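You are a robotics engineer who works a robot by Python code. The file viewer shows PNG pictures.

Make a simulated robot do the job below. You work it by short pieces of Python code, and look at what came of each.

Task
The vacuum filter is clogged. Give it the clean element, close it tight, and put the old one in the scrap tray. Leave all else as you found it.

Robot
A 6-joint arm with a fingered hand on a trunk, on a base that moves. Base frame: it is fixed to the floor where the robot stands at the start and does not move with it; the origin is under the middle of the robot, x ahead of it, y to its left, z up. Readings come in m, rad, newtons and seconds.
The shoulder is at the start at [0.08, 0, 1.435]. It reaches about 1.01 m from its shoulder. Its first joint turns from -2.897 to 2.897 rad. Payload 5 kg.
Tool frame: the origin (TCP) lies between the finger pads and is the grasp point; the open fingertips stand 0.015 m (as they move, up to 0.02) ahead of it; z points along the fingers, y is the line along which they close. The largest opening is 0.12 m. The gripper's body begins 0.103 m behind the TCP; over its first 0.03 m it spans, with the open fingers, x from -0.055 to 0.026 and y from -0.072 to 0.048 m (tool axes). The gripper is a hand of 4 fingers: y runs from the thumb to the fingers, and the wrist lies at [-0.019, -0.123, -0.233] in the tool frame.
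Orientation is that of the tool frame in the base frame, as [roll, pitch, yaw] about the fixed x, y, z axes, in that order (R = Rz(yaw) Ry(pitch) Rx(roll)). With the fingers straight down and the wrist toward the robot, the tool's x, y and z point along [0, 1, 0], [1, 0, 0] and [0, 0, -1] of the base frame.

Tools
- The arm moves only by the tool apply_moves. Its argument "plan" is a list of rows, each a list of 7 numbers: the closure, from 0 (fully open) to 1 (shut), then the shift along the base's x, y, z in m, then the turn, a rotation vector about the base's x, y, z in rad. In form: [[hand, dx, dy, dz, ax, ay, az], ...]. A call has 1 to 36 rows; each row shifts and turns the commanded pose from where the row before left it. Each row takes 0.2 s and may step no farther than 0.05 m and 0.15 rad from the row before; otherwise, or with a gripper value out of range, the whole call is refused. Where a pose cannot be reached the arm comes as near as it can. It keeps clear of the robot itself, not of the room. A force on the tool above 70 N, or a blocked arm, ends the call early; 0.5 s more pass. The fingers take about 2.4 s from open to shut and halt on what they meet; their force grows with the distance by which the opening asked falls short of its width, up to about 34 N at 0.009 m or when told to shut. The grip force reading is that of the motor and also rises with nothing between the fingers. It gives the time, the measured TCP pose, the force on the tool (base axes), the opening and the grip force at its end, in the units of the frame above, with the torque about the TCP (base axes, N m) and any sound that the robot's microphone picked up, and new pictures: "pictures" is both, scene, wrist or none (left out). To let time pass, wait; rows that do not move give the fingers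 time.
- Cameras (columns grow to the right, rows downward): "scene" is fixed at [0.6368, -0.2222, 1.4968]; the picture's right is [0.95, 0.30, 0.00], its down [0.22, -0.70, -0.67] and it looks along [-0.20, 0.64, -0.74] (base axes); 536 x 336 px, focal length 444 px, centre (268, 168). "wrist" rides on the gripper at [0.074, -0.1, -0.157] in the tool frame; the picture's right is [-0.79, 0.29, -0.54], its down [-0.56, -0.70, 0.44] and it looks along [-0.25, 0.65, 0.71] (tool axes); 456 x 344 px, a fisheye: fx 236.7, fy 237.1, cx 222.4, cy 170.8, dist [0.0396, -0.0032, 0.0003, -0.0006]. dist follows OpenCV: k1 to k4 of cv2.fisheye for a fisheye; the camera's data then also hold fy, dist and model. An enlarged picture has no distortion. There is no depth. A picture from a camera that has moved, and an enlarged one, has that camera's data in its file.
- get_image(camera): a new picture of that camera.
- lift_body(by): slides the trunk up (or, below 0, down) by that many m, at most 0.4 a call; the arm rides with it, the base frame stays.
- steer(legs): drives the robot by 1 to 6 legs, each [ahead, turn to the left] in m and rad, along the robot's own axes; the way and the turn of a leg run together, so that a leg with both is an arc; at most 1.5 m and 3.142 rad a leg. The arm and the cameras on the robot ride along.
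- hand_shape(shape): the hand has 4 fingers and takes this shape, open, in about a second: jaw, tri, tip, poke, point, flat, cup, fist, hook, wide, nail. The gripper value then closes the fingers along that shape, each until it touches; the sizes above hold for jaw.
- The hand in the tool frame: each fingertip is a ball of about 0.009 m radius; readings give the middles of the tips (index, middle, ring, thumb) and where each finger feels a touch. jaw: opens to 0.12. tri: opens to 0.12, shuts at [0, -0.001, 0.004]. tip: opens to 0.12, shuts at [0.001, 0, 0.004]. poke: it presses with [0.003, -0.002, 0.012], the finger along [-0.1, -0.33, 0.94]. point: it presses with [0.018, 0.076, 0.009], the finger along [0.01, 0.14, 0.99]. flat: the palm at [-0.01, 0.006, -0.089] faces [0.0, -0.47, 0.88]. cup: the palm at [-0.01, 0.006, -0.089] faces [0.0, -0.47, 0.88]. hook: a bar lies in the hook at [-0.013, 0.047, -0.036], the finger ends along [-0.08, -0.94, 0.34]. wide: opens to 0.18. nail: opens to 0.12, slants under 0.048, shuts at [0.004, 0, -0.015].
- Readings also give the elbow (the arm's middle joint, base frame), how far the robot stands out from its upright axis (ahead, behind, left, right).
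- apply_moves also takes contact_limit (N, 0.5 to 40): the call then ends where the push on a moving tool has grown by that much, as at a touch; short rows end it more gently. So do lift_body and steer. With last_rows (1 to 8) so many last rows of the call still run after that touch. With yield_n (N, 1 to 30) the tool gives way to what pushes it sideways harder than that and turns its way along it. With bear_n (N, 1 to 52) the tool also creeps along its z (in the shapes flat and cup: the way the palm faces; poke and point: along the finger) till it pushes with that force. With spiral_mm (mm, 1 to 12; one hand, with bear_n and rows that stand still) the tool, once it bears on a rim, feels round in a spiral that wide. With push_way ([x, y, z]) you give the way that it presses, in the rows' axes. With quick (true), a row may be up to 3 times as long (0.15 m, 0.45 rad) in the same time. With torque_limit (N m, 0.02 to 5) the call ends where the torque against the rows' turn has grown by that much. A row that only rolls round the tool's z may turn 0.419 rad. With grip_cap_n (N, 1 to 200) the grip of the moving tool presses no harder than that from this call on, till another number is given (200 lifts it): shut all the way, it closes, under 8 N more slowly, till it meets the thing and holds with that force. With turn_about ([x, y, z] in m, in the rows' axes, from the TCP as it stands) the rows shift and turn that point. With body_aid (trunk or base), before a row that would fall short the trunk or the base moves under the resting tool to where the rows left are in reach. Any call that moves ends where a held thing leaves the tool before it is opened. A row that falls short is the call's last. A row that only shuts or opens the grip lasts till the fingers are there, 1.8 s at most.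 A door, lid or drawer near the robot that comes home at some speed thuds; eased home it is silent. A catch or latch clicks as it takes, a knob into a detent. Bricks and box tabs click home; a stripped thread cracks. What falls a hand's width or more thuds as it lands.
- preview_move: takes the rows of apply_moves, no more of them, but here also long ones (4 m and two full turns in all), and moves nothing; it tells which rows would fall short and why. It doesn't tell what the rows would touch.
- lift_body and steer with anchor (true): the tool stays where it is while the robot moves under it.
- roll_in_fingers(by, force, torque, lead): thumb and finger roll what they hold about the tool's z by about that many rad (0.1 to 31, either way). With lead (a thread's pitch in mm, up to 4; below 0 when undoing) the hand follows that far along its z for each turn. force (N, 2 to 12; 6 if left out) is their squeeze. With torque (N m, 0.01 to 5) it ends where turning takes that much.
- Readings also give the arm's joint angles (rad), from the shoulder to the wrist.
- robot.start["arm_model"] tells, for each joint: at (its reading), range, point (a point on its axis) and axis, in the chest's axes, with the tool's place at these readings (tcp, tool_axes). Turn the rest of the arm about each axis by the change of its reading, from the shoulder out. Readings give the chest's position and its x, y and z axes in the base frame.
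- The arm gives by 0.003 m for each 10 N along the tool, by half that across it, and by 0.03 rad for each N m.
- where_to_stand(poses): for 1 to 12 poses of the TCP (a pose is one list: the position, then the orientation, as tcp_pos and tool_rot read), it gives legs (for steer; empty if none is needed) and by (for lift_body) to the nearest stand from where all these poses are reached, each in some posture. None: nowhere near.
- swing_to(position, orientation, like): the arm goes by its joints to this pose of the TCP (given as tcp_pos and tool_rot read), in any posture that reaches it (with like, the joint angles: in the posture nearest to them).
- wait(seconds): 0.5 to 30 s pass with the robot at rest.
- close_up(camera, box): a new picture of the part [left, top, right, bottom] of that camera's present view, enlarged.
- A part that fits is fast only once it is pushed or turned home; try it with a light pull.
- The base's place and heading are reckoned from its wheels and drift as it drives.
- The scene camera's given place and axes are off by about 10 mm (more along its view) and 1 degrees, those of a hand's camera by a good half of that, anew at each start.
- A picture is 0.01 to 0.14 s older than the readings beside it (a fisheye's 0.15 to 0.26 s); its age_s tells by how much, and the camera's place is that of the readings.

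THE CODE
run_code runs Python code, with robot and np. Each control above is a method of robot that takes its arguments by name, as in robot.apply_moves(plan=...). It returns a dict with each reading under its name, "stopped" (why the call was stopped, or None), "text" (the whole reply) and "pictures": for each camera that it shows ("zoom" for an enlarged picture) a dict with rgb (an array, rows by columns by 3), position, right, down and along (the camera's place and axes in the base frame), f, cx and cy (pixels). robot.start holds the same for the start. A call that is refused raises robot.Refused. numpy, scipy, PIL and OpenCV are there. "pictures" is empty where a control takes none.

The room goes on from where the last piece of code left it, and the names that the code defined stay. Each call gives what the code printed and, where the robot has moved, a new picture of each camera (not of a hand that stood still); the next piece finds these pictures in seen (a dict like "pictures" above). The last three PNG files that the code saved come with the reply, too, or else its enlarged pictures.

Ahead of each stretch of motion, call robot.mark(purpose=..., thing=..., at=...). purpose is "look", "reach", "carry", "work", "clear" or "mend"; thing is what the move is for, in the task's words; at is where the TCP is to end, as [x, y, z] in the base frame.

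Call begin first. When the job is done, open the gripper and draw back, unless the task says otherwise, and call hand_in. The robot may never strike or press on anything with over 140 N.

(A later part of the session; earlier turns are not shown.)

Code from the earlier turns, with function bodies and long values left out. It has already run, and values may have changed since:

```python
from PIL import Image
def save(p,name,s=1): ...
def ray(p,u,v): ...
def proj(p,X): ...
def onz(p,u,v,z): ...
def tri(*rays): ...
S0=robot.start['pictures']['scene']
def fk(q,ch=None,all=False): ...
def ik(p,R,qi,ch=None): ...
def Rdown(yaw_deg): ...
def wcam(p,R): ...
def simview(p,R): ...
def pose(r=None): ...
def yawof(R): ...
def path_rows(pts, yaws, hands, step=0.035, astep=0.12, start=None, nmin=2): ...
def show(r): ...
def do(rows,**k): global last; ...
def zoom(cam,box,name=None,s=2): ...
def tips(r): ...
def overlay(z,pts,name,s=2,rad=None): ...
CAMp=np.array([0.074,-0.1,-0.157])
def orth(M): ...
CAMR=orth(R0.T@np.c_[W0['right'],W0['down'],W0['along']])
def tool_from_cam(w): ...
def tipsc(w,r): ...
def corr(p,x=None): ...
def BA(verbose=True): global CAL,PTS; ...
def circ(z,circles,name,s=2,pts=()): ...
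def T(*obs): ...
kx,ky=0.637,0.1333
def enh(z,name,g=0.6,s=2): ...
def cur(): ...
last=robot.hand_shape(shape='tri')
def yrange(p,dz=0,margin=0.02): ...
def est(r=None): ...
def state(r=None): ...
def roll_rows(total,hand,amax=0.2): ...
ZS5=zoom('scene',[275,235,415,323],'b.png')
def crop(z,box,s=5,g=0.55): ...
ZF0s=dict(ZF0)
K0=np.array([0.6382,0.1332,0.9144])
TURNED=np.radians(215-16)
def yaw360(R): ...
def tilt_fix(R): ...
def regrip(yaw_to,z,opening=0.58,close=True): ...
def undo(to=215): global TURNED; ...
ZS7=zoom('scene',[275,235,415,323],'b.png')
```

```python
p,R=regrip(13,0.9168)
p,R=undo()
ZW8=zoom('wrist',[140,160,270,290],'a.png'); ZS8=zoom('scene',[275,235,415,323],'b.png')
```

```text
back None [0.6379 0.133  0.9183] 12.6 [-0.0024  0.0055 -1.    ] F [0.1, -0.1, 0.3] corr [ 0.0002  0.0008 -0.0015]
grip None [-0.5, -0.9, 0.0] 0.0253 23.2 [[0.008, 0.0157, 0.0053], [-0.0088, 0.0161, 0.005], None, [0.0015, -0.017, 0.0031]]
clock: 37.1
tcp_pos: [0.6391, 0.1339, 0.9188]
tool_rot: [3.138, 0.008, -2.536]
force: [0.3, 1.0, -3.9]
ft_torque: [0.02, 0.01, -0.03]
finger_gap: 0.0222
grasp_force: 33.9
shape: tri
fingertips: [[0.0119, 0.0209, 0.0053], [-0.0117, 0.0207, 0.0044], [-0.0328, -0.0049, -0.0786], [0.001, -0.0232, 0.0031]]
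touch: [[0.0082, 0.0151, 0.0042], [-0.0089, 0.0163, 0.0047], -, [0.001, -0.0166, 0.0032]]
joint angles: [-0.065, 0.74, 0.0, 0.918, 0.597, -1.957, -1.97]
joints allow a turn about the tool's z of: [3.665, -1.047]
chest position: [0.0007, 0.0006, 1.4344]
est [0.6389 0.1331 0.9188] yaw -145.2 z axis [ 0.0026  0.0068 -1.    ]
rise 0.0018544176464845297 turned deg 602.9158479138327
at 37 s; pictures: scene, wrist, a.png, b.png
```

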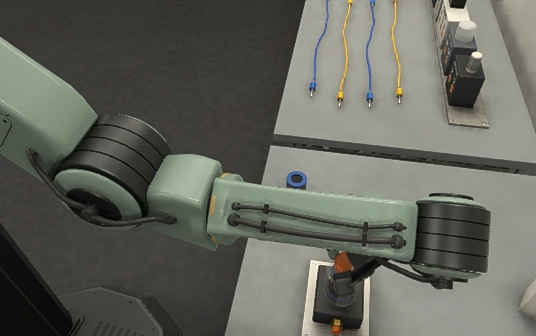

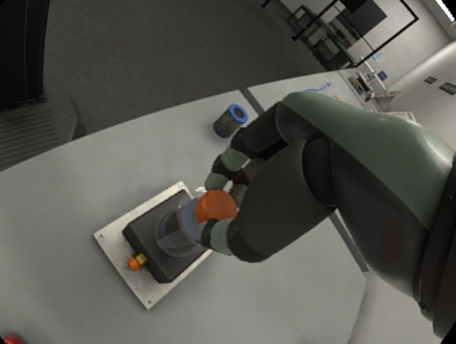

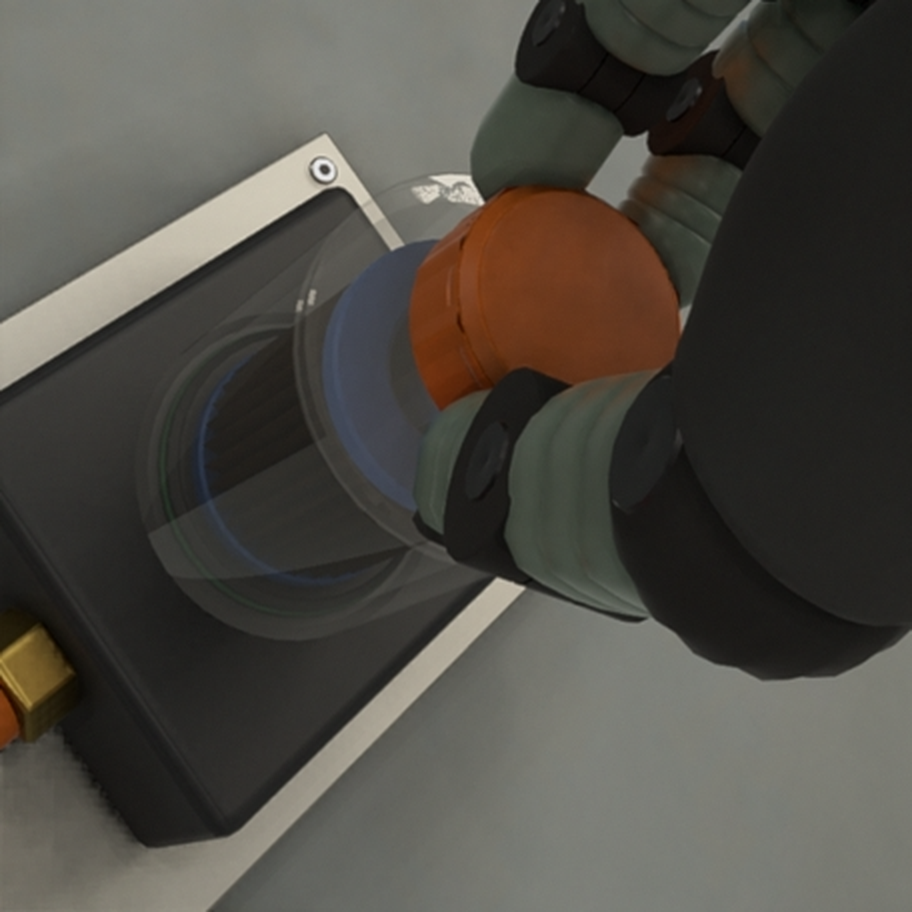

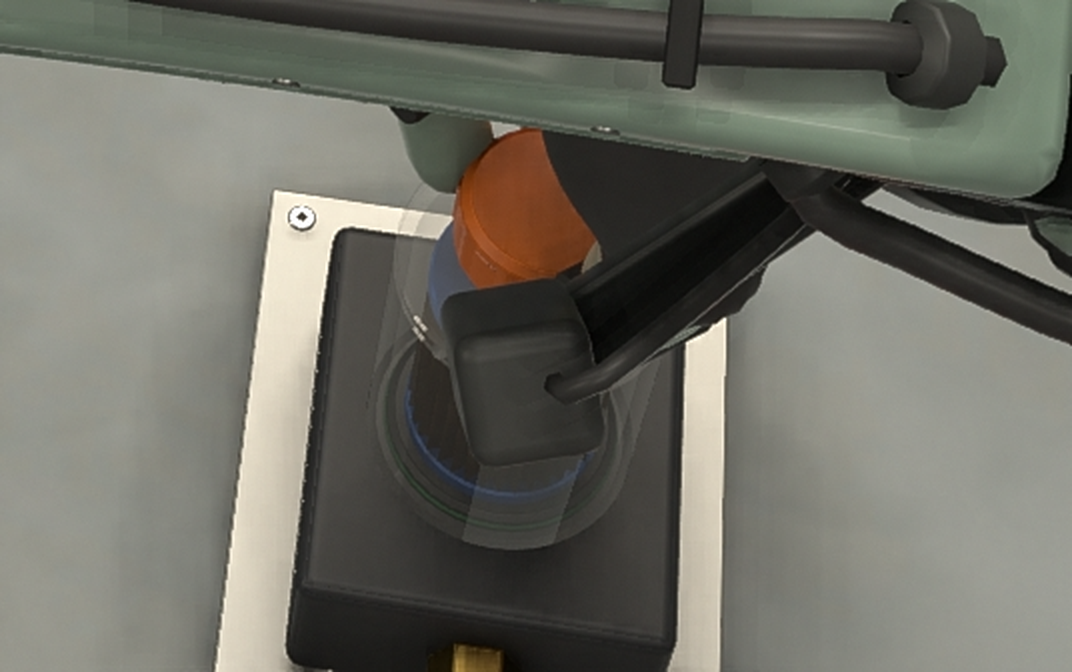

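```python
p,R=regrip(13,0.9178)
p,R=undo()
ZW9=zoom('wrist',[140,160,270,290],'a.png'); ZS9=zoom('scene',[275,235,415,323])
b=[195,50,305,170]
Image.fromarray(np.hstack([crop(z,b,3) for z in (ZF0s,ZS5,ZS7,ZS8,ZS9)])).save('b.png')
```

```text
back None [0.6386 0.133  0.9216] 12.9 [-0.0002  0.0054 -1.    ] F [0.3, 0.3, 0.1] corr [-0.0005  0.0008 -0.0038]
grip None [-0.5, 0.5, 0.0] 0.0263 27.4 [[0.0082, 0.0163, 0.0051], [-0.0093, 0.0165, 0.0048], None, [0.0003, -0.0186, 0.0029]]
clock: 47.9
tcp_pos: [0.6387, 0.1327, 0.9185]
tool_rot: [-3.138, 0.007, -2.53]
force: [-3.8, -1.5, -3.3]
ft_torque: [0.03, 0.04, -0.04]
finger_gap: 0.0248
grasp_force: 34.6
shape: tri
fingertips: [[0.0108, 0.0209, 0.0041], [-0.0109, 0.0224, 0.0039], [-0.0327, -0.0051, -0.0785], [0.0003, -0.0242, 0.0027]]
touch: [[0.0091, 0.0166, 0.0028], [-0.0089, 0.0158, 0.0051], -, [-0.0009, -0.0171, 0.0028]]
joint angles: [-0.068, 0.738, 0.0, 0.923, 0.59, -1.957, -1.972]
joints allow a turn about the tool's z of: [3.665, -1.047]
chest position: [-0.0001, 0.0002, 1.4344]
est [0.6382 0.1329 0.9185] yaw -145.0 z axis [ 0.0072  0.0004 -1.    ]
rise 0.0010879611261437327 turned deg 804.8302630897314
at 48 s; pictures: scene, wrist, a.png, b.png
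```

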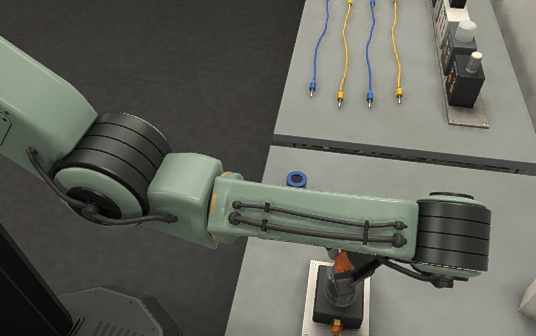

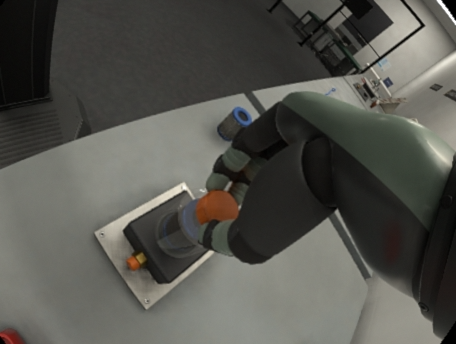

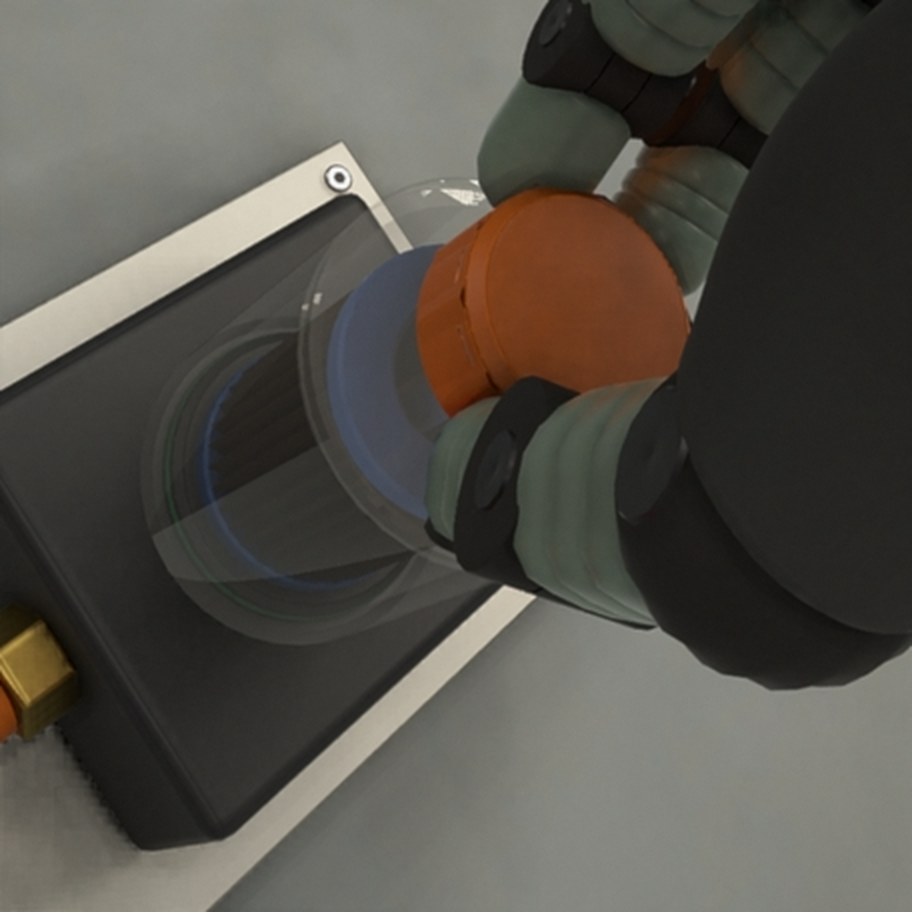

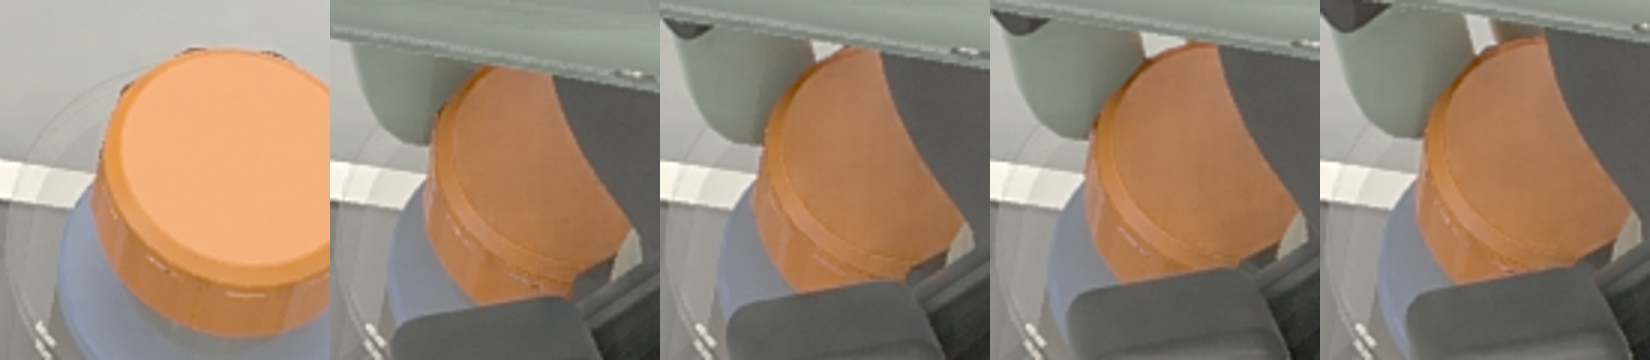

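```python
PITCH=0.0015
def zgrip(): return 0.9144+PITCH*TURNED/(2*np.pi)
for i in range(2):
    p,R=regrip(13,zgrip())
    p,R=undo()
    if p[2]>zgrip()+0.004 or last['stopped']: break
ZW9=zoom('wrist',[140,160,270,290],'a.png'); ZS10=zoom('scene',[275,235,415,323],'b.png')
```

```text
back None [0.6393 0.1332 0.9201] 13.0 [ 0.0015  0.0063 -1.    ] F [-0.4, -0.3, 0.3] corr [-0.0012  0.0006 -0.0023]
grip None [0.4, 0.7, -0.2] 0.0245 34.5 [[0.0088, 0.0168, 0.0048], [-0.0094, 0.015, 0.0043], None, [-0.0005, -0.0167, 0.0033]]
clock: 58.9
tcp_pos: [0.6388, 0.133, 0.9188]
tool_rot: [-3.135, 0.005, -2.531]
force: [2.6, 0.0, -3.6]
ft_torque: [0.01, -0.01, -0.03]
finger_gap: 0.0234
grasp_force: 33.3
shape: tri
fingertips: [[0.0123, 0.0209, 0.0043], [-0.0103, 0.0218, 0.0044], [-0.033, -0.0055, -0.0765], [-0.0001, -0.0242, 0.0031]]
touch: [[0.0088, 0.0158, 0.0056], [-0.009, 0.0157, 0.0044], -, [-0.0003, -0.0167, 0.0027]]
joint angles: [-0.068, 0.735, 0.0, 0.932, 0.588, -1.96, -1.969]
joints allow a turn about the tool's z of: [3.665, -1.047]
chest position: [0.0008, 0.0007, 1.4357]
est [0.6391 0.133  0.9196] yaw -145.0 z axis [ 0.0086 -0.0019 -1.    ]
rise 0.0026256204380818993 turned deg 1006.4584375982431
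back None [0.6389 0.1317 0.9225] 12.6 [ 0.0008  0.0021 -1.    ] F [0.0, 0.0, -0.2] corr [-0.0009  0.0021 -0.0039]
grip None [0.8, -0.3, 0.8] 0.026 33.3 [[0.0096, 0.0169, 0.0046], [-0.0094, 0.0165, 0.0045], None, [0.0006, -0.0157, 0.0027]]
clock: 68.8
tcp_pos: [0.6397, 0.1343, 0.918]
tool_rot: [3.14, 0.007, -2.534]
force: [3.0, -1.8, -3.6]
ft_torque: [-0.02, 0.0, -0.05]
finger_gap: 0.0241
grasp_force: 33.6
shape: tri
fingertips: [[0.012, 0.0209, 0.0045], [-0.0124, 0.0197, 0.0037], [-0.0347, -0.0043, -0.0779], [0.0013, -0.0247, 0.0035]]
touch: [[0.01, 0.0161, 0.0056], [-0.0086, 0.0157, 0.004], -, [0.0008, -0.0171, 0.003]]
joint angles: [-0.066, 0.738, 0.0, 0.923, 0.595, -1.957, -1.97]
joints allow a turn about the tool's z of: [3.665, -1.047]
chest position: [0.0011, -0.0002, 1.4357]
est [0.6392 0.1335 0.919 ] yaw -145.2 z axis [ 0.0049  0.0056 -1.    ]
rise 0.0008991597610601421 turned deg 1208.47710067233
at 69 s; pictures: scene, wrist, a.png, b.png
```

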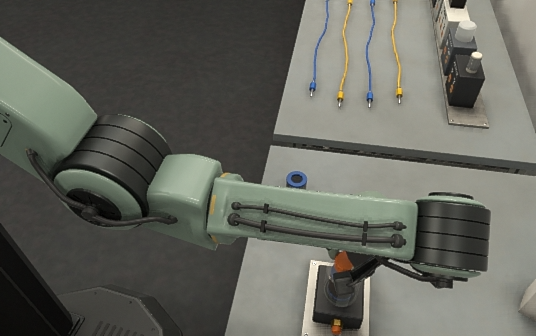

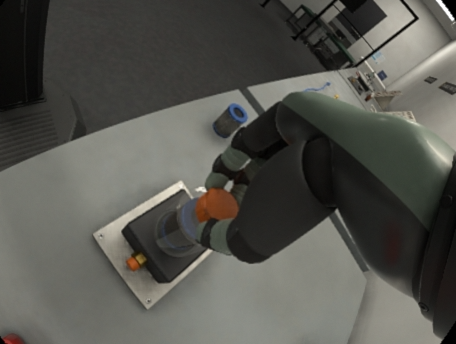

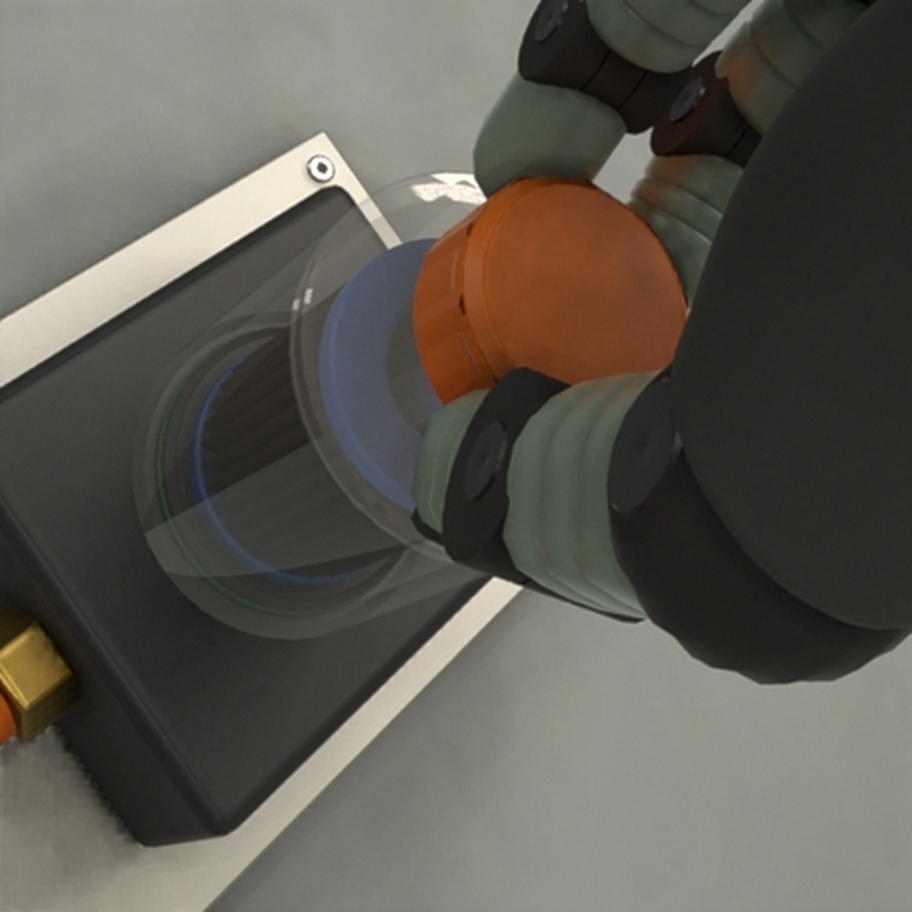

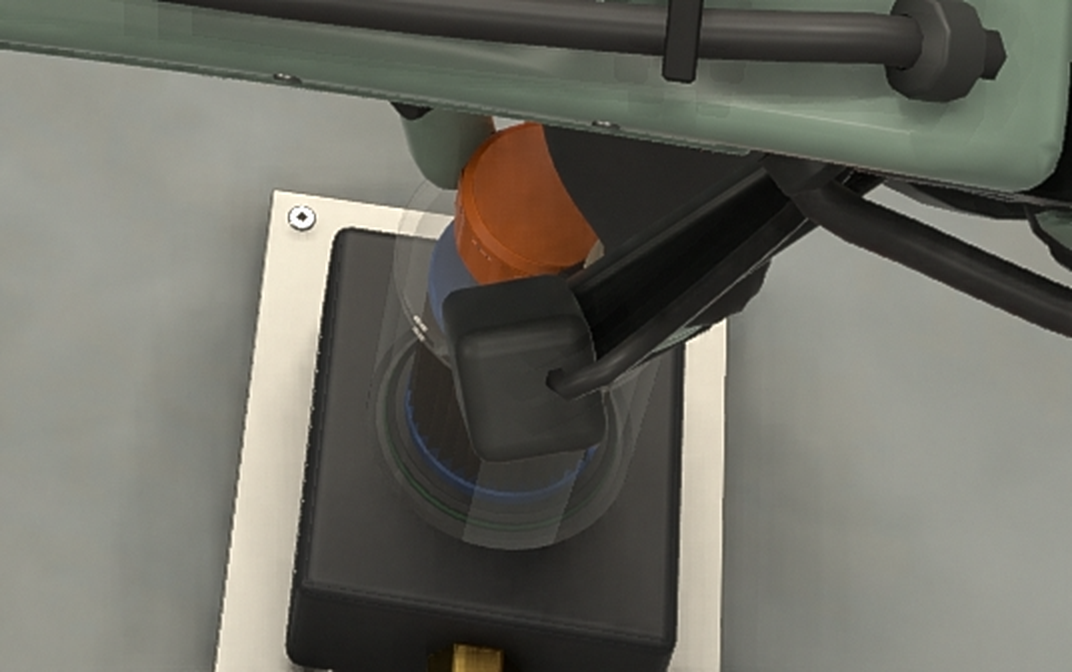

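```python
def orange_top(z,cols):
    a=z['rgb'].astype(float); m=(a[...,0]-a[...,2])
    return m
b=[215,50,305,150]
Image.fromarray(np.hstack([crop(z,b,4) for z in (ZS5,ZS7,ZS8,ZS9,ZS10)])).save('b.png')
for z in (ZF0s,ZS5,ZS7,ZS8,ZS9,ZS10):
    a=z['rgb'].astype(float); m=(a[...,0]-a[...,2])/(a.sum(2)+1)
    out=[]
    for col in (236,240,244):
        v=m[110:160,col]; i=np.where(v>0.15)[0].max(); out.append(round(110+i+(v[i]-0.15)/(v[i]-v[i+1]),2))
    for col in (255,260):
        v=m[55:90,col]; i=np.where(v>0.2)[0].min(); out.append(round(55+i-(v[i]-0.2)/(v[i]-v[i-1]),2))
    print(out)
print(proj(corr(ZS5),[0.638,0.133,0.91])-proj(corr(ZS5),[0.638,0.133,0.911]))
```

```text
[np.float64(144.27), np.float64(149.07), np.float64(152.46), np.float64(67.36), np.float64(65.53)]
[np.float64(143.68), np.float64(148.26), np.float64(151.75), np.float64(72.41), np.float64(73.1)]
[np.float64(142.82), np.float64(146.9), np.float64(148.02), np.float64(65.83), np.float64(65.24)]
[np.float64(141.53), np.float64(144.97), np.float64(144.53), np.float64(65.75), np.float64(64.13)]
[np.float64(140.47), np.float64(144.51), np.float64(144.7), np.float64(57.95), np.float64(60.0)]
[np.float64(138.39), np.float64(142.23), np.float64(142.57), np.float64(63.09), np.float64(61.64)]
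[-0.2975  1.2928]
at 69 s; pictures: b.png
```

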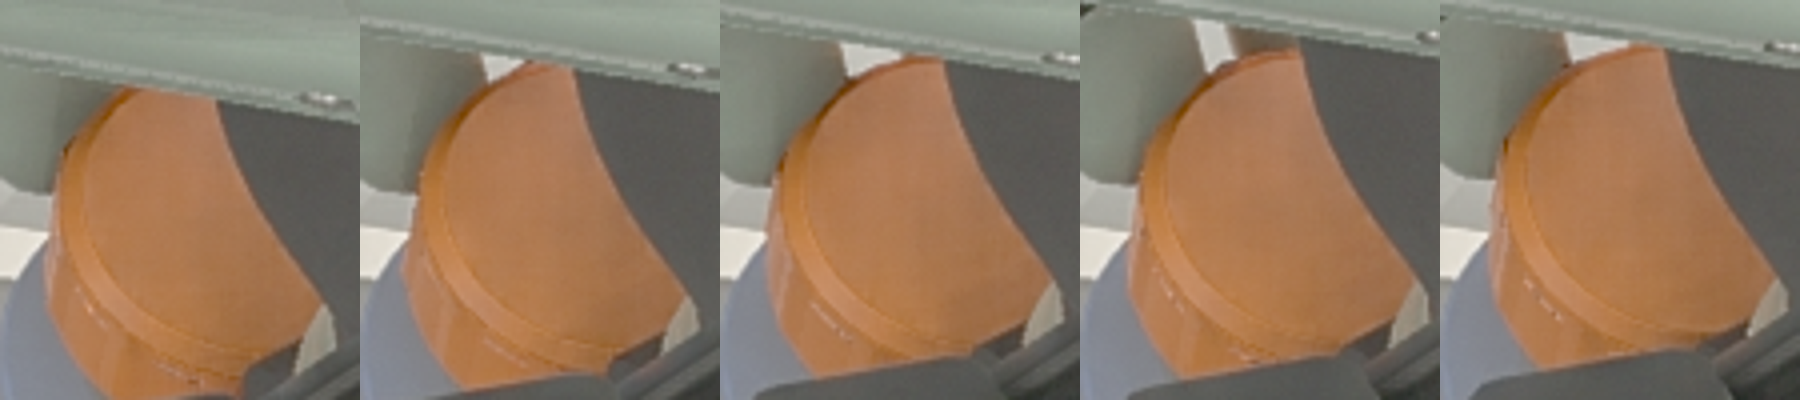

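```python
PITCH=0.00125
for i in range(2):
    p,R=regrip(10,zgrip())
    p,R=undo(226)
    if p[2]>zgrip()+0.004 or last['stopped']: break
ZW9=zoom('wrist',[140,160,270,290],'a.png'); ZS11=zoom('scene',[275,235,415,323],'b.png')
```

```text
back None [0.638  0.1345 0.9201] 10.0 [-0.0033  0.0076 -1.    ] F [-0.4, 0.7, -0.1] corr [ 0.0001 -0.0007 -0.0015]
grip None [0.6, -0.8, 1.2] 0.0246 23.4 [[0.008, 0.0162, 0.0046], [-0.0088, 0.0147, 0.004], None, [0.0008, -0.0176, 0.0024]]
clock: 80.0
tcp_pos: [0.6389, 0.1324, 0.92]
tool_rot: [-3.137, 0.011, -2.335]
force: [-1.4, 2.1, -2.6]
ft_torque: [0.02, 0.07, -0.02]
finger_gap: 0.0233
grasp_force: 34.3
shape: tri
fingertips: [[0.0116, 0.0209, 0.0052], [-0.0104, 0.0214, 0.004], [-0.0331, -0.005, -0.0785], [0.0001, -0.024, 0.0025]]
touch: [[0.0082, 0.0166, 0.0051], [-0.008, 0.0154, 0.0047], -, [0.0002, -0.0165, 0.0036]]
joint angles: [-0.093, 0.806, 0.0, 0.799, 0.527, -1.997, -2.162]
joints allow a turn about the tool's z of: [3.84, -0.873]
chest position: [-0.0005, 0.0008, 1.4373]
est [0.6384 0.1334 0.9219] yaw -133.8 z axis [ 0.0089  0.005  -0.9999]
rise 0.003038625100639236 turned deg 1424.4696717137788
back None [0.638  0.1317 0.9228] 9.6 [-0.0001  0.0007 -1.    ] F [-0.7, -0.4, 0.2] corr [ 0.0001  0.0021 -0.0034]
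grip None [0.4, 0.8, 0.4] 0.0258 24.2 [[0.0077, 0.0165, 0.0053], [-0.0101, 0.0171, 0.0046], None, [-0.0009, -0.0172, 0.0027]]
clock: 90.7
tcp_pos: [0.6403, 0.1332, 0.9362]
tool_rot: [-3.138, 0.0, -2.462]
force: [-0.1, 0.1, 0.2]
ft_torque: [0.02, 0.03, 0.02]
finger_gap: 0.0243
grasp_force: 33.6
shape: tri
fingertips: [[0.0126, 0.0197, 0.0036], [-0.011, 0.0232, 0.0038], [-0.033, -0.0049, -0.0766], [-0.0005, -0.023, 0.003]]
touch: [[0.0086, 0.0146, 0.004], [-0.0082, 0.0183, 0.0038], -, [-0.0024, -0.0167, 0.0034]]
joint angles: [-0.077, 0.771, 0.0, 0.908, 0.578, -2.009, -2.011]
out of reach, approached as far as the arm can: row 19 (row 19: joint 5 at its end (1 is at the shoulder); short by 0.0 m and 0.017 rad)
joints allow a turn about the tool's z of: [3.665, 0.0]
chest position: [-0.0007, -0.0002, 1.4347]
est [0.6395 0.1326 0.9358] yaw -141.0 z axis [ 0.0022 -0.0013 -1.    ]
rise 0.016255696449069545 turned deg 1633.5002706280554
at 91 s; pictures: scene, wrist, a.png, b.png
```

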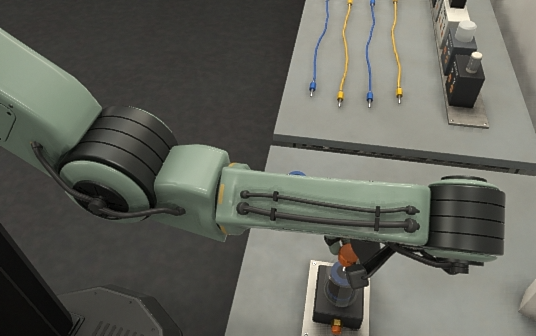

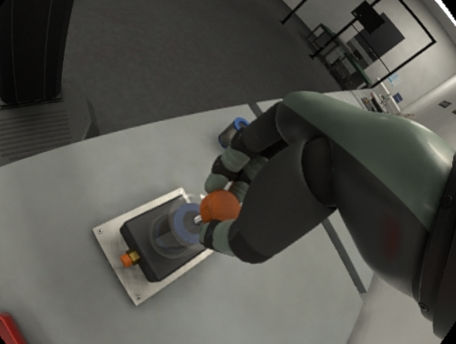

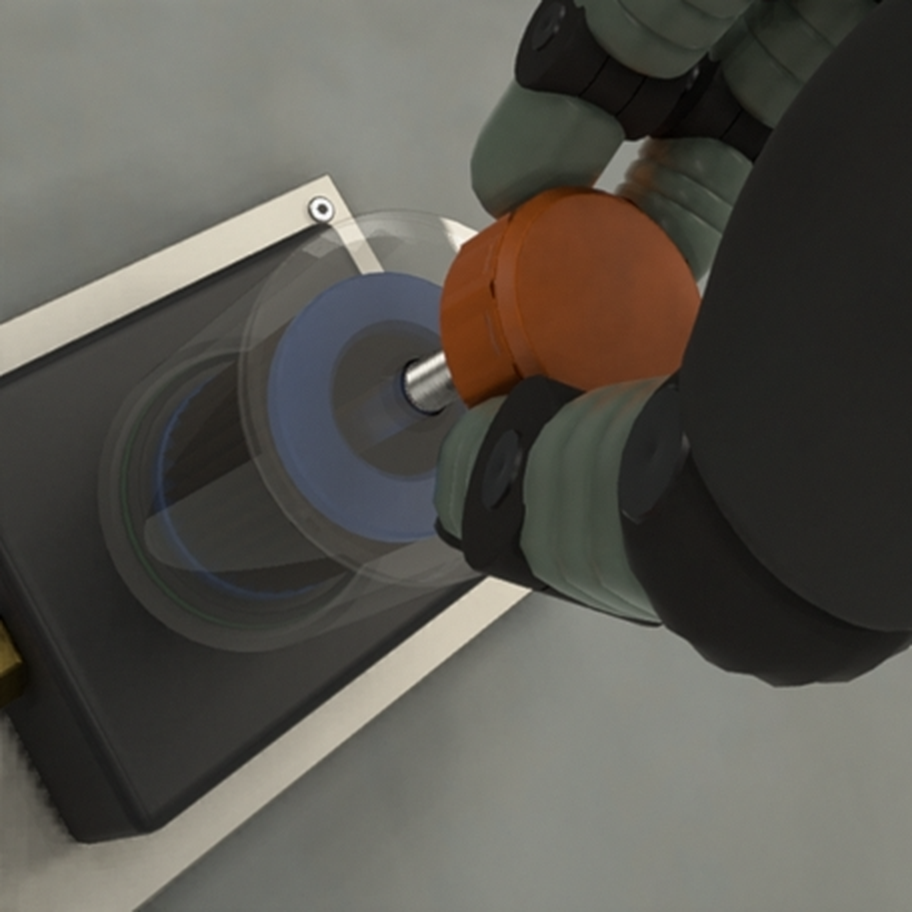

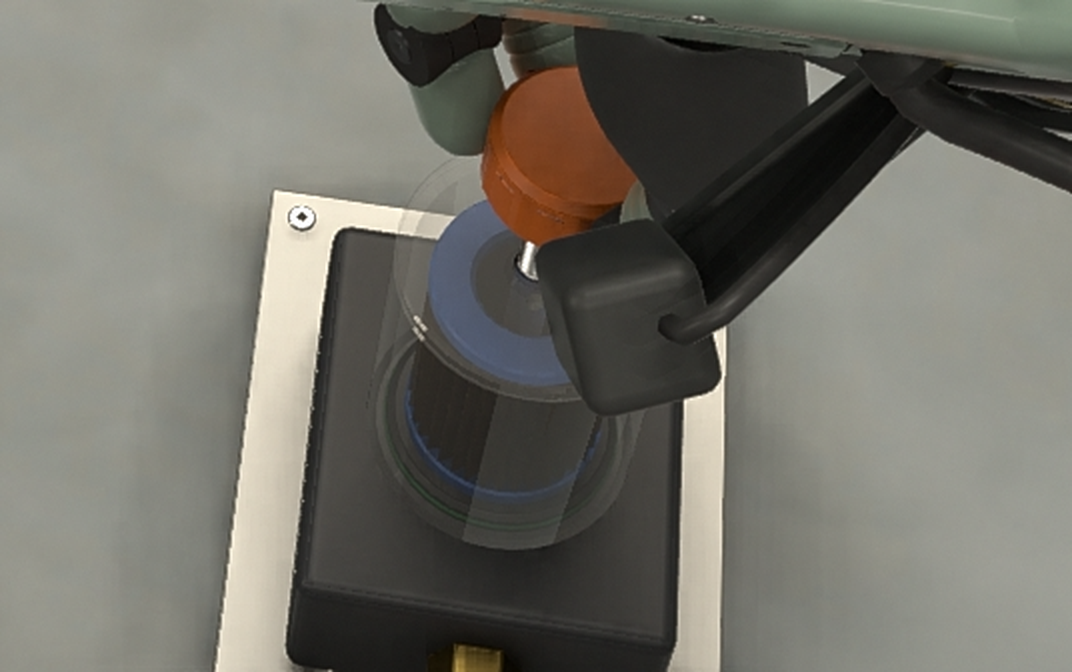

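```python
ZW12=zoom('wrist',[175,185,240,250]); circ(ZW12,[(0.6385,0.133,0.897,0.003),(0.6385,0.133,0.905,0.003),(0.6385,0.133,0.915,0.003)],'a.png')
ZS12=zoom('scene',[305,240,395,296]); enh(ZS12,'b.png',0.7)
```

```text
at 91 s; pictures: a.png, b.png
```

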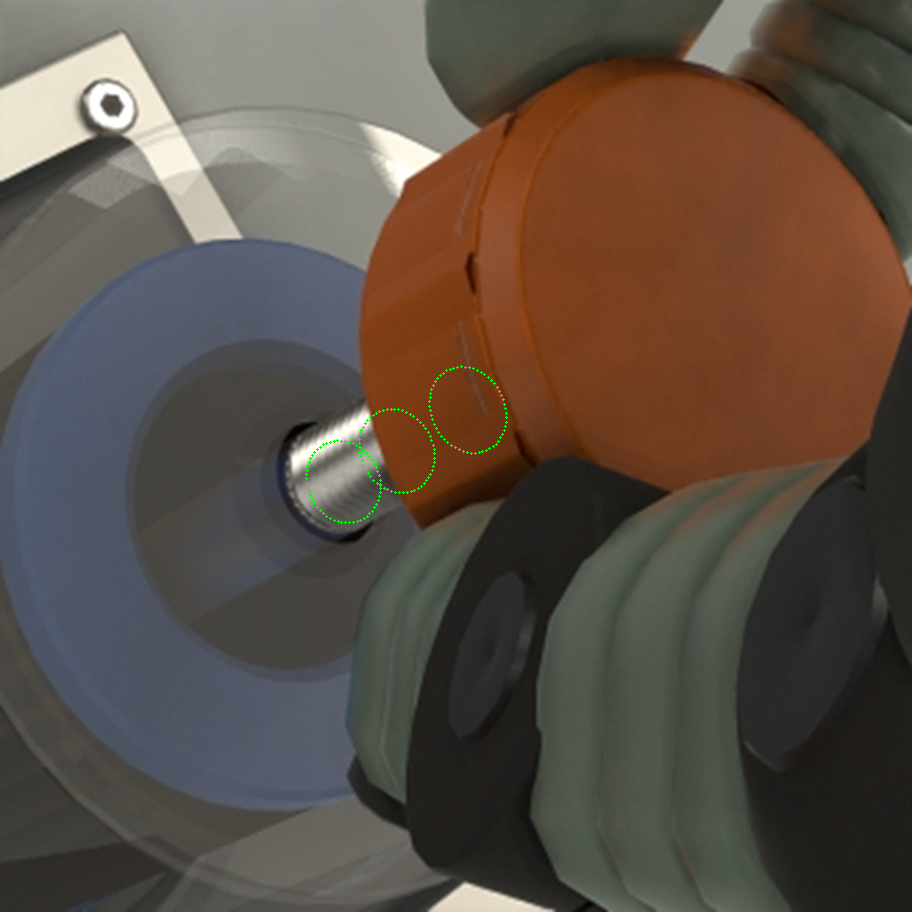

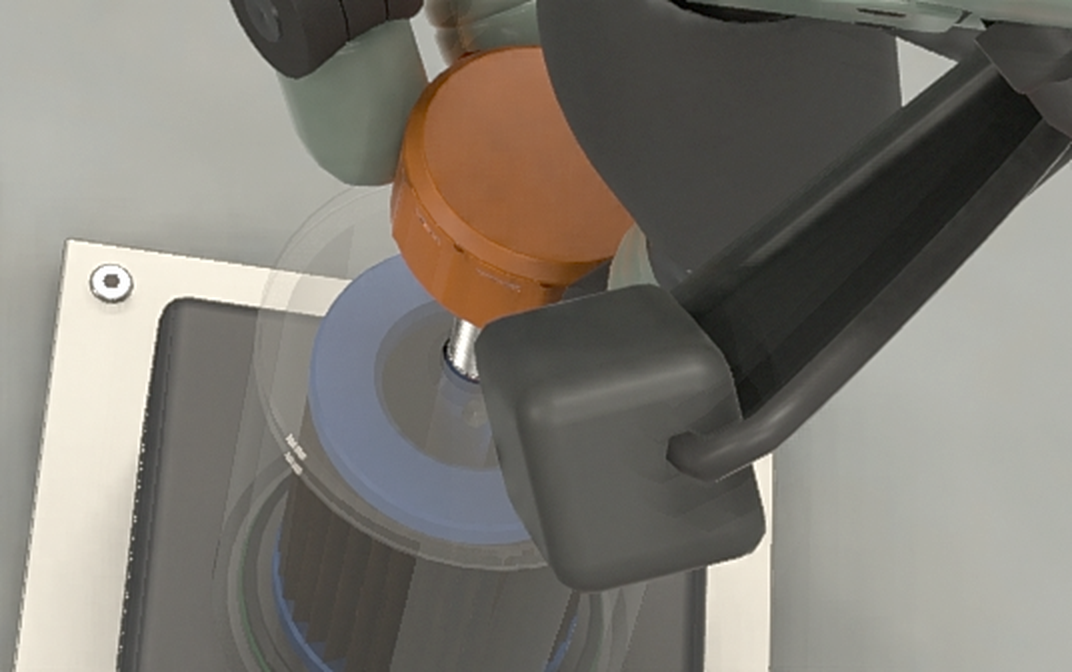

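```python
st=est()
robot.mark(purpose='carry',thing='filter knob nut',at=[0.639,0.133,0.965])
rows=path_rows([(st[0][0],st[0][1],0.962)],[175],1.0,start=(st[0],Rdown(219)))
print(robot.preview_move(plan=rows)['text'])
r=do(rows); p,R=state()
ZW13=zoom('wrist',[140,160,270,290],'a.png'); ZS13=zoom('scene',[275,225,415,313],'b.png')
```

```text
every row is in reach
fingertips at the last pose, as now bent (base frame): [[0.629, 0.154, 0.959], [0.652, 0.155, 0.959], [0.671, 0.126, 1.041], [0.638, 0.11, 0.96]]
clock: 92.7
tcp_pos: [0.6393, 0.1333, 0.9622]
tool_rot: [-3.137, 0.004, 3.051]
force: [-1.2, 0.9, -0.3]
ft_torque: [0.01, -0.01, 0.01]
finger_gap: 0.0243
grasp_force: 33.7
shape: tri
fingertips: [[0.0126, 0.0197, 0.0036], [-0.011, 0.0232, 0.0038], [-0.033, -0.0049, -0.0766], [-0.0007, -0.0227, 0.003]]
touch: [[0.0096, 0.0153, 0.0034], [-0.0085, 0.0179, 0.0047], -, [0.0004, -0.0176, 0.0025]]
joint angles: [-0.017, 0.527, 0.0, 1.435, 0.661, -1.817, -1.25]
joints allow a turn about the tool's z of: [2.793, -0.524]
chest position: [-0.0005, -0.0002, 1.4346]
est [0.6391 0.1326 0.9626] yaw 174.8 z axis [ 0.0029 -0.0033 -1.    ]
at 93 s; pictures: scene, wrist, a.png, b.png
```

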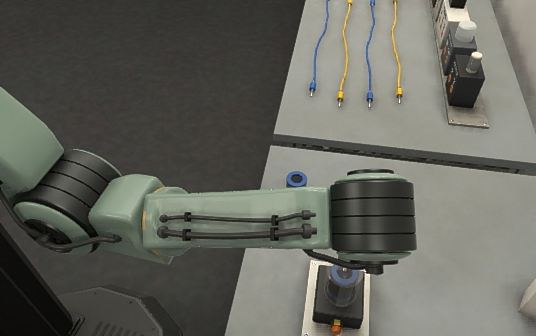

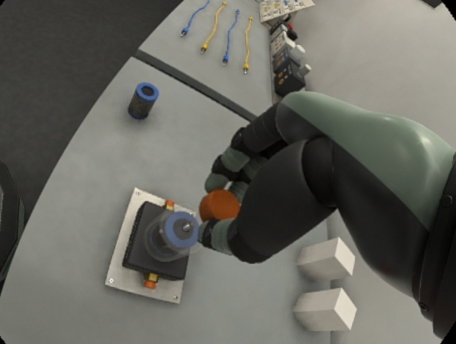

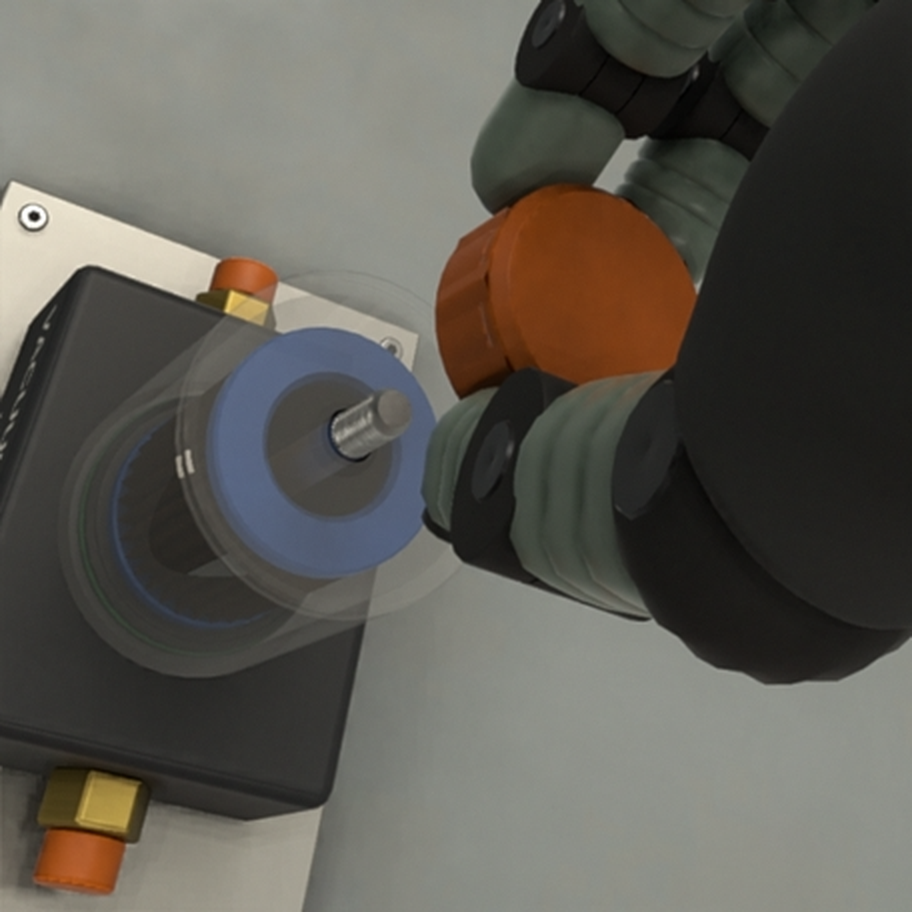

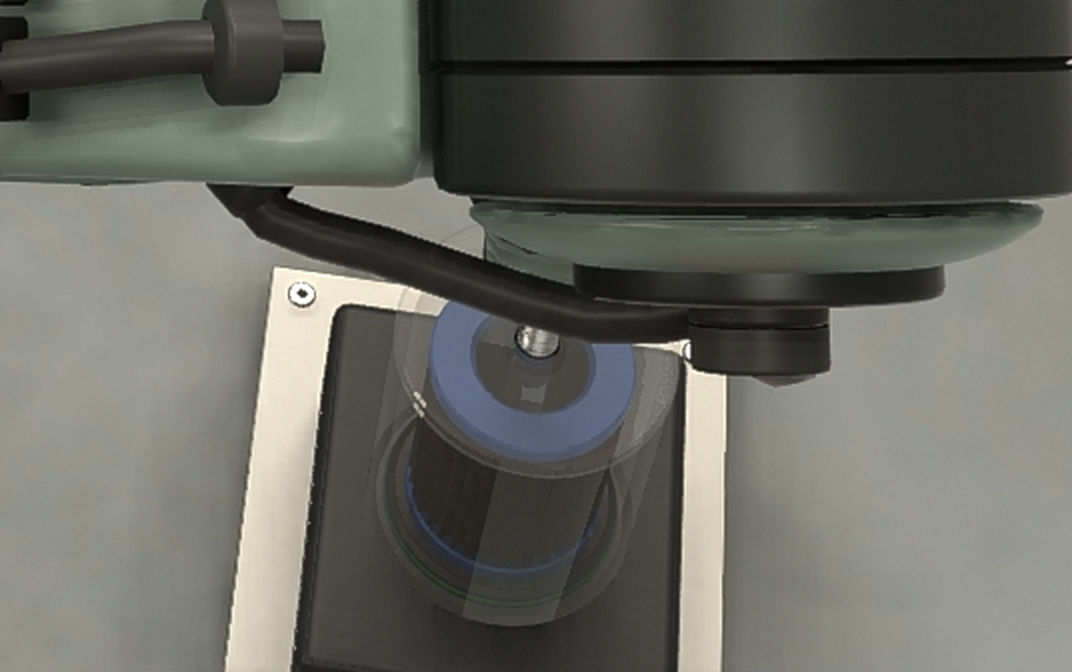

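```python
def fixcam(z,p,R):
    # wrist picture with its pose replaced by the best estimate of the tool's pose
    c=dict(z); c['position']=p+R@CAMp; c['right'],c['down'],c['along']=(R@CAMR).T; return c
def on_axis(z,u,v,xy):
    o,d=ray(corr(z),u/2,v/2); t=(np.array(xy)-o[:2])@d[:2]/(d[:2]@d[:2]); return o+t*d
Z=fixcam(ZW13,p,R)
print('rod top',on_axis(Z,394,408,K0[:2]),'hole',on_axis(Z,353,436,K0[:2]),'el top',on_axis(Z,326,450,K0[:2]))
print('hole scene',on_axis(ZS13,537,341,K0[:2]),'el top',on_axis(ZS13,533,363,K0[:2]), T((Z,353,436),(ZS13,537,341)))
rows=path_rows([(0.68,0.22,0.945),(0.725,0.29,0.875),(0.725,0.29,0.812)],[140,112,105],1.0,start=(p,R))
print(len(rows),robot.preview_move(plan=rows)['text'])
print(yrange((0.725,0.29,0.795)),yrange((0.645,0.385,0.83)),yrange((kx,ky,1.0)))
```

```text
rod top [0.6382 0.1332 0.9126] hole [0.6386 0.1328 0.8971] el top [0.6385 0.133  0.8868]
hole scene [0.6372 0.1332 0.8952] el top [0.6374 0.1332 0.8865] (array([0.6374, 0.1311, 0.8998]), [0.0005878147775799893, 0.0005878147775799902])
13 every row is in reach
fingertips at the last pose, as now bent (base frame): [[0.741, 0.307, 0.809], [0.75, 0.286, 0.809], [0.729, 0.258, 0.891], [0.703, 0.285, 0.81]]
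[60, 150] [50, 180] [30, 185]
at 93 s; pictures: scene, wrist
```

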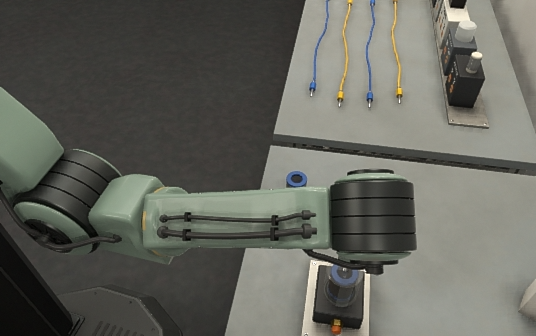

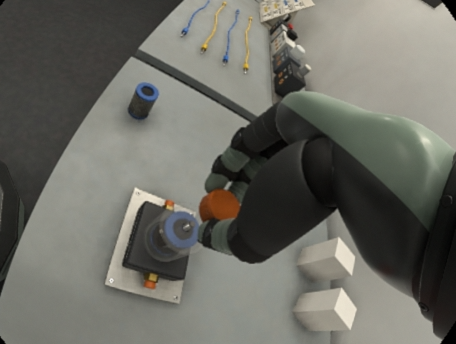

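```python
robot.mark(purpose='carry',thing='filter knob nut',at=[0.725,0.29,0.80])
r=robot.apply_moves(plan=rows); last=r; print(r['stopped'],r['tcp_pos'],r['force'])
assert r['stopped'] is None
r=do([[1,0,0,-0.004,0,0,0]]*2+[[1,0,0,-0.002,0,0,0]]*8,contact_limit=3); p,R=state()
KN=(p.copy(),R.copy())
ZW14=zoom('wrist',[160,160,270,270],'a.png')
u=proj(corr(S0),p); ZS14=zoom('scene',[u[0]-45,u[1]-28,u[0]+45,u[1]+28],'b.png')
```

```text
None [0.7257, 0.2902, 0.8142] [-0.2, 0.7, 0.5]
clock: 97.9
tcp_pos: [0.7254, 0.2897, 0.7973]
tool_rot: [-3.138, 0.006, 1.833]
force: [0.6, -0.1, 0.5]
ft_torque: [-0.03, 0.03, 0.04]
finger_gap: 0.0243
grasp_force: 33.7
shape: tri
fingertips: [[0.0109, 0.0197, 0.0042], [-0.011, 0.0232, 0.0038], [-0.033, -0.0049, -0.0766], [-0.0007, -0.0227, 0.003]]
touch: [[0.008, 0.0141, 0.0043], [-0.0093, 0.0181, 0.0035], -, [-0.0007, -0.0172, 0.0034]]
joint angles: [-0.424, 0.572, 0.0, 0.867, -0.141, -0.81, 0.227]
joints allow a turn about the tool's z of: [0.698, -0.698]
chest position: [-0.0007, -0.0002, 1.4346]
stopped in row 8: the force on the tool changed by as much as was asked; the commanded pose now lies on the row's line, as far along as the tool got
est [0.7255 0.2892 0.7975] yaw 104.9 z axis [-0.0019 -0.0056 -1.    ]
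at 98 s; pictures: scene, wrist, a.png, b.png
```

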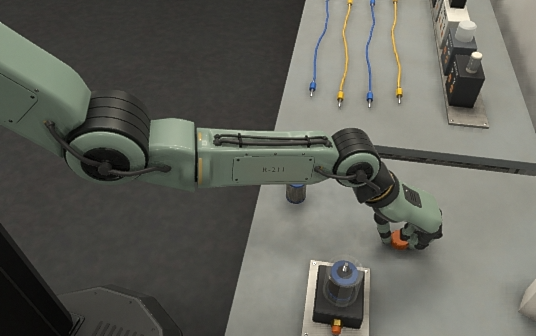

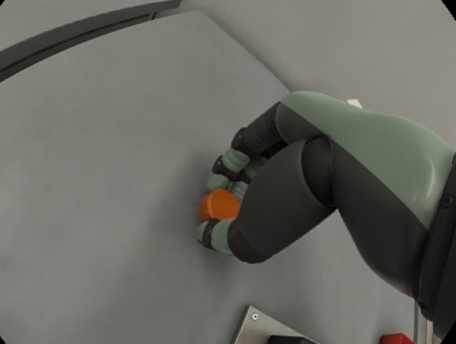

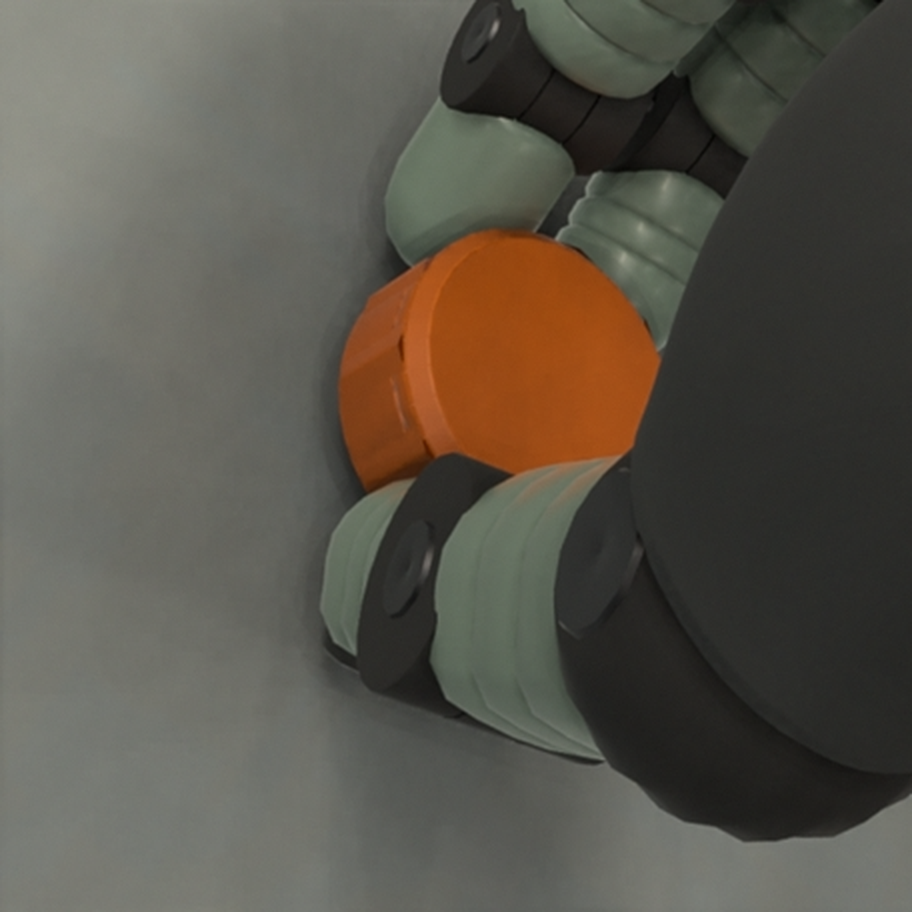

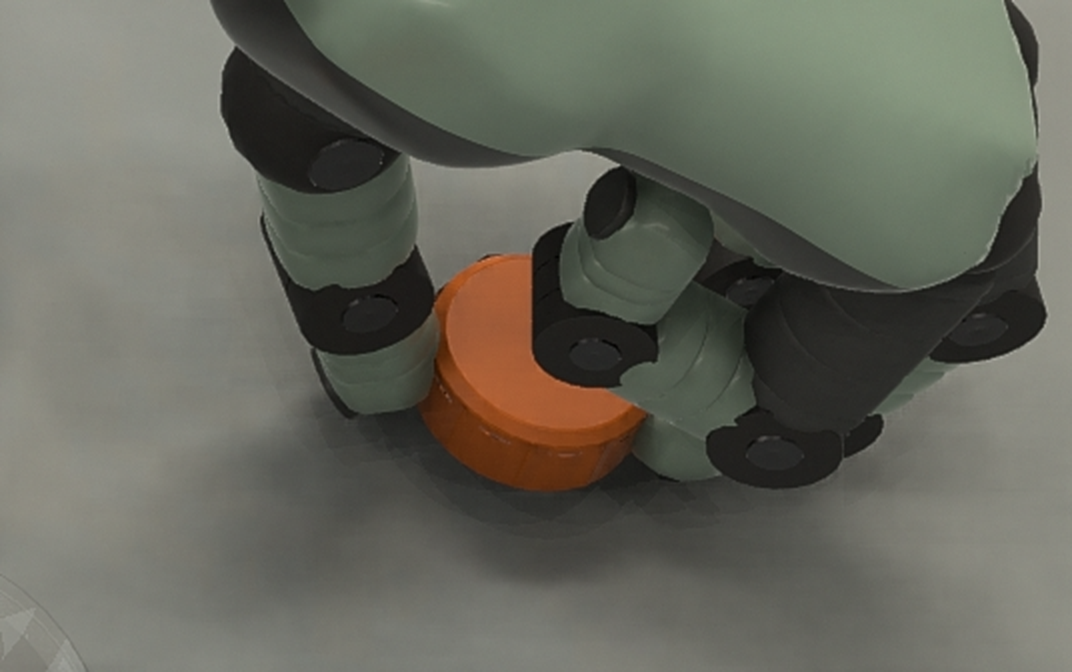

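```python
robot.mark(purpose='clear',thing='filter knob nut',at=[0.7255,0.289,0.83])
last=robot.apply_moves(plan=[[0.58,0,0,0,0,0,0],[0.55,0,0,0.008,0,0,0],[0.5,0,0,0.02,0,0,0]])
st=est()
robot.mark(purpose='reach',thing='filter bowl',at=[0.6382,0.1332,0.886])
rows=path_rows([(0.712,0.265,0.90),(0.66,0.175,0.95),(0.6382,0.1332,0.935),(0.6382,0.1332,0.905),(0.6382,0.1332,0.886)],[105]*5,[0.5,0.4,0.3,0.3,0.3,0.3],start=st,step=0.025)
print(len(rows),robot.preview_move(plan=rows)['text'])
r=do(rows); p,R=state()
ZW15=zoom('wrist',[140,160,270,290],'a.png'); ZS15=zoom('scene',[275,235,415,323],'b.png')
u=proj(corr(S0),KN[0]); ZK=zoom('scene',[u[0]-45,u[1]-28,u[0]+45,u[1]+28],'c.png')
```

```text
14 every row is in reach
fingertips at the last pose, as now bent (base frame): [[0.672, 0.155, 0.882], [0.679, 0.134, 0.881], [0.64, 0.1, 0.952], [0.6, 0.124, 0.883]]
clock: 103.1
tcp_pos: [0.6379, 0.1346, 0.8844]
tool_rot: [-3.14, -0.004, 1.832]
force: [-0.8, 0.0, -0.6]
ft_torque: [0.0, 0.01, 0.0]
finger_gap: 0.0821
grasp_force: 0.1
shape: tri
fingertips: [[0.0105, 0.0511, 0.0048], [-0.011, 0.0506, 0.0049], [-0.0326, -0.0081, -0.066], [0.0002, -0.0523, 0.0035]]
joint angles: [-0.183, 0.199, 0.0, 1.703, 0.052, -1.26, -0.077]
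joints allow a turn about the tool's z of: [2.094, -2.269]
chest position: [-0.0003, 0.0, 1.4347]
est [0.6376 0.1333 0.8846] yaw 105.0 z axis [-0.0025  0.0031 -1.    ]
at 103 s; pictures: scene, wrist, a.png, b.png, c.png
```

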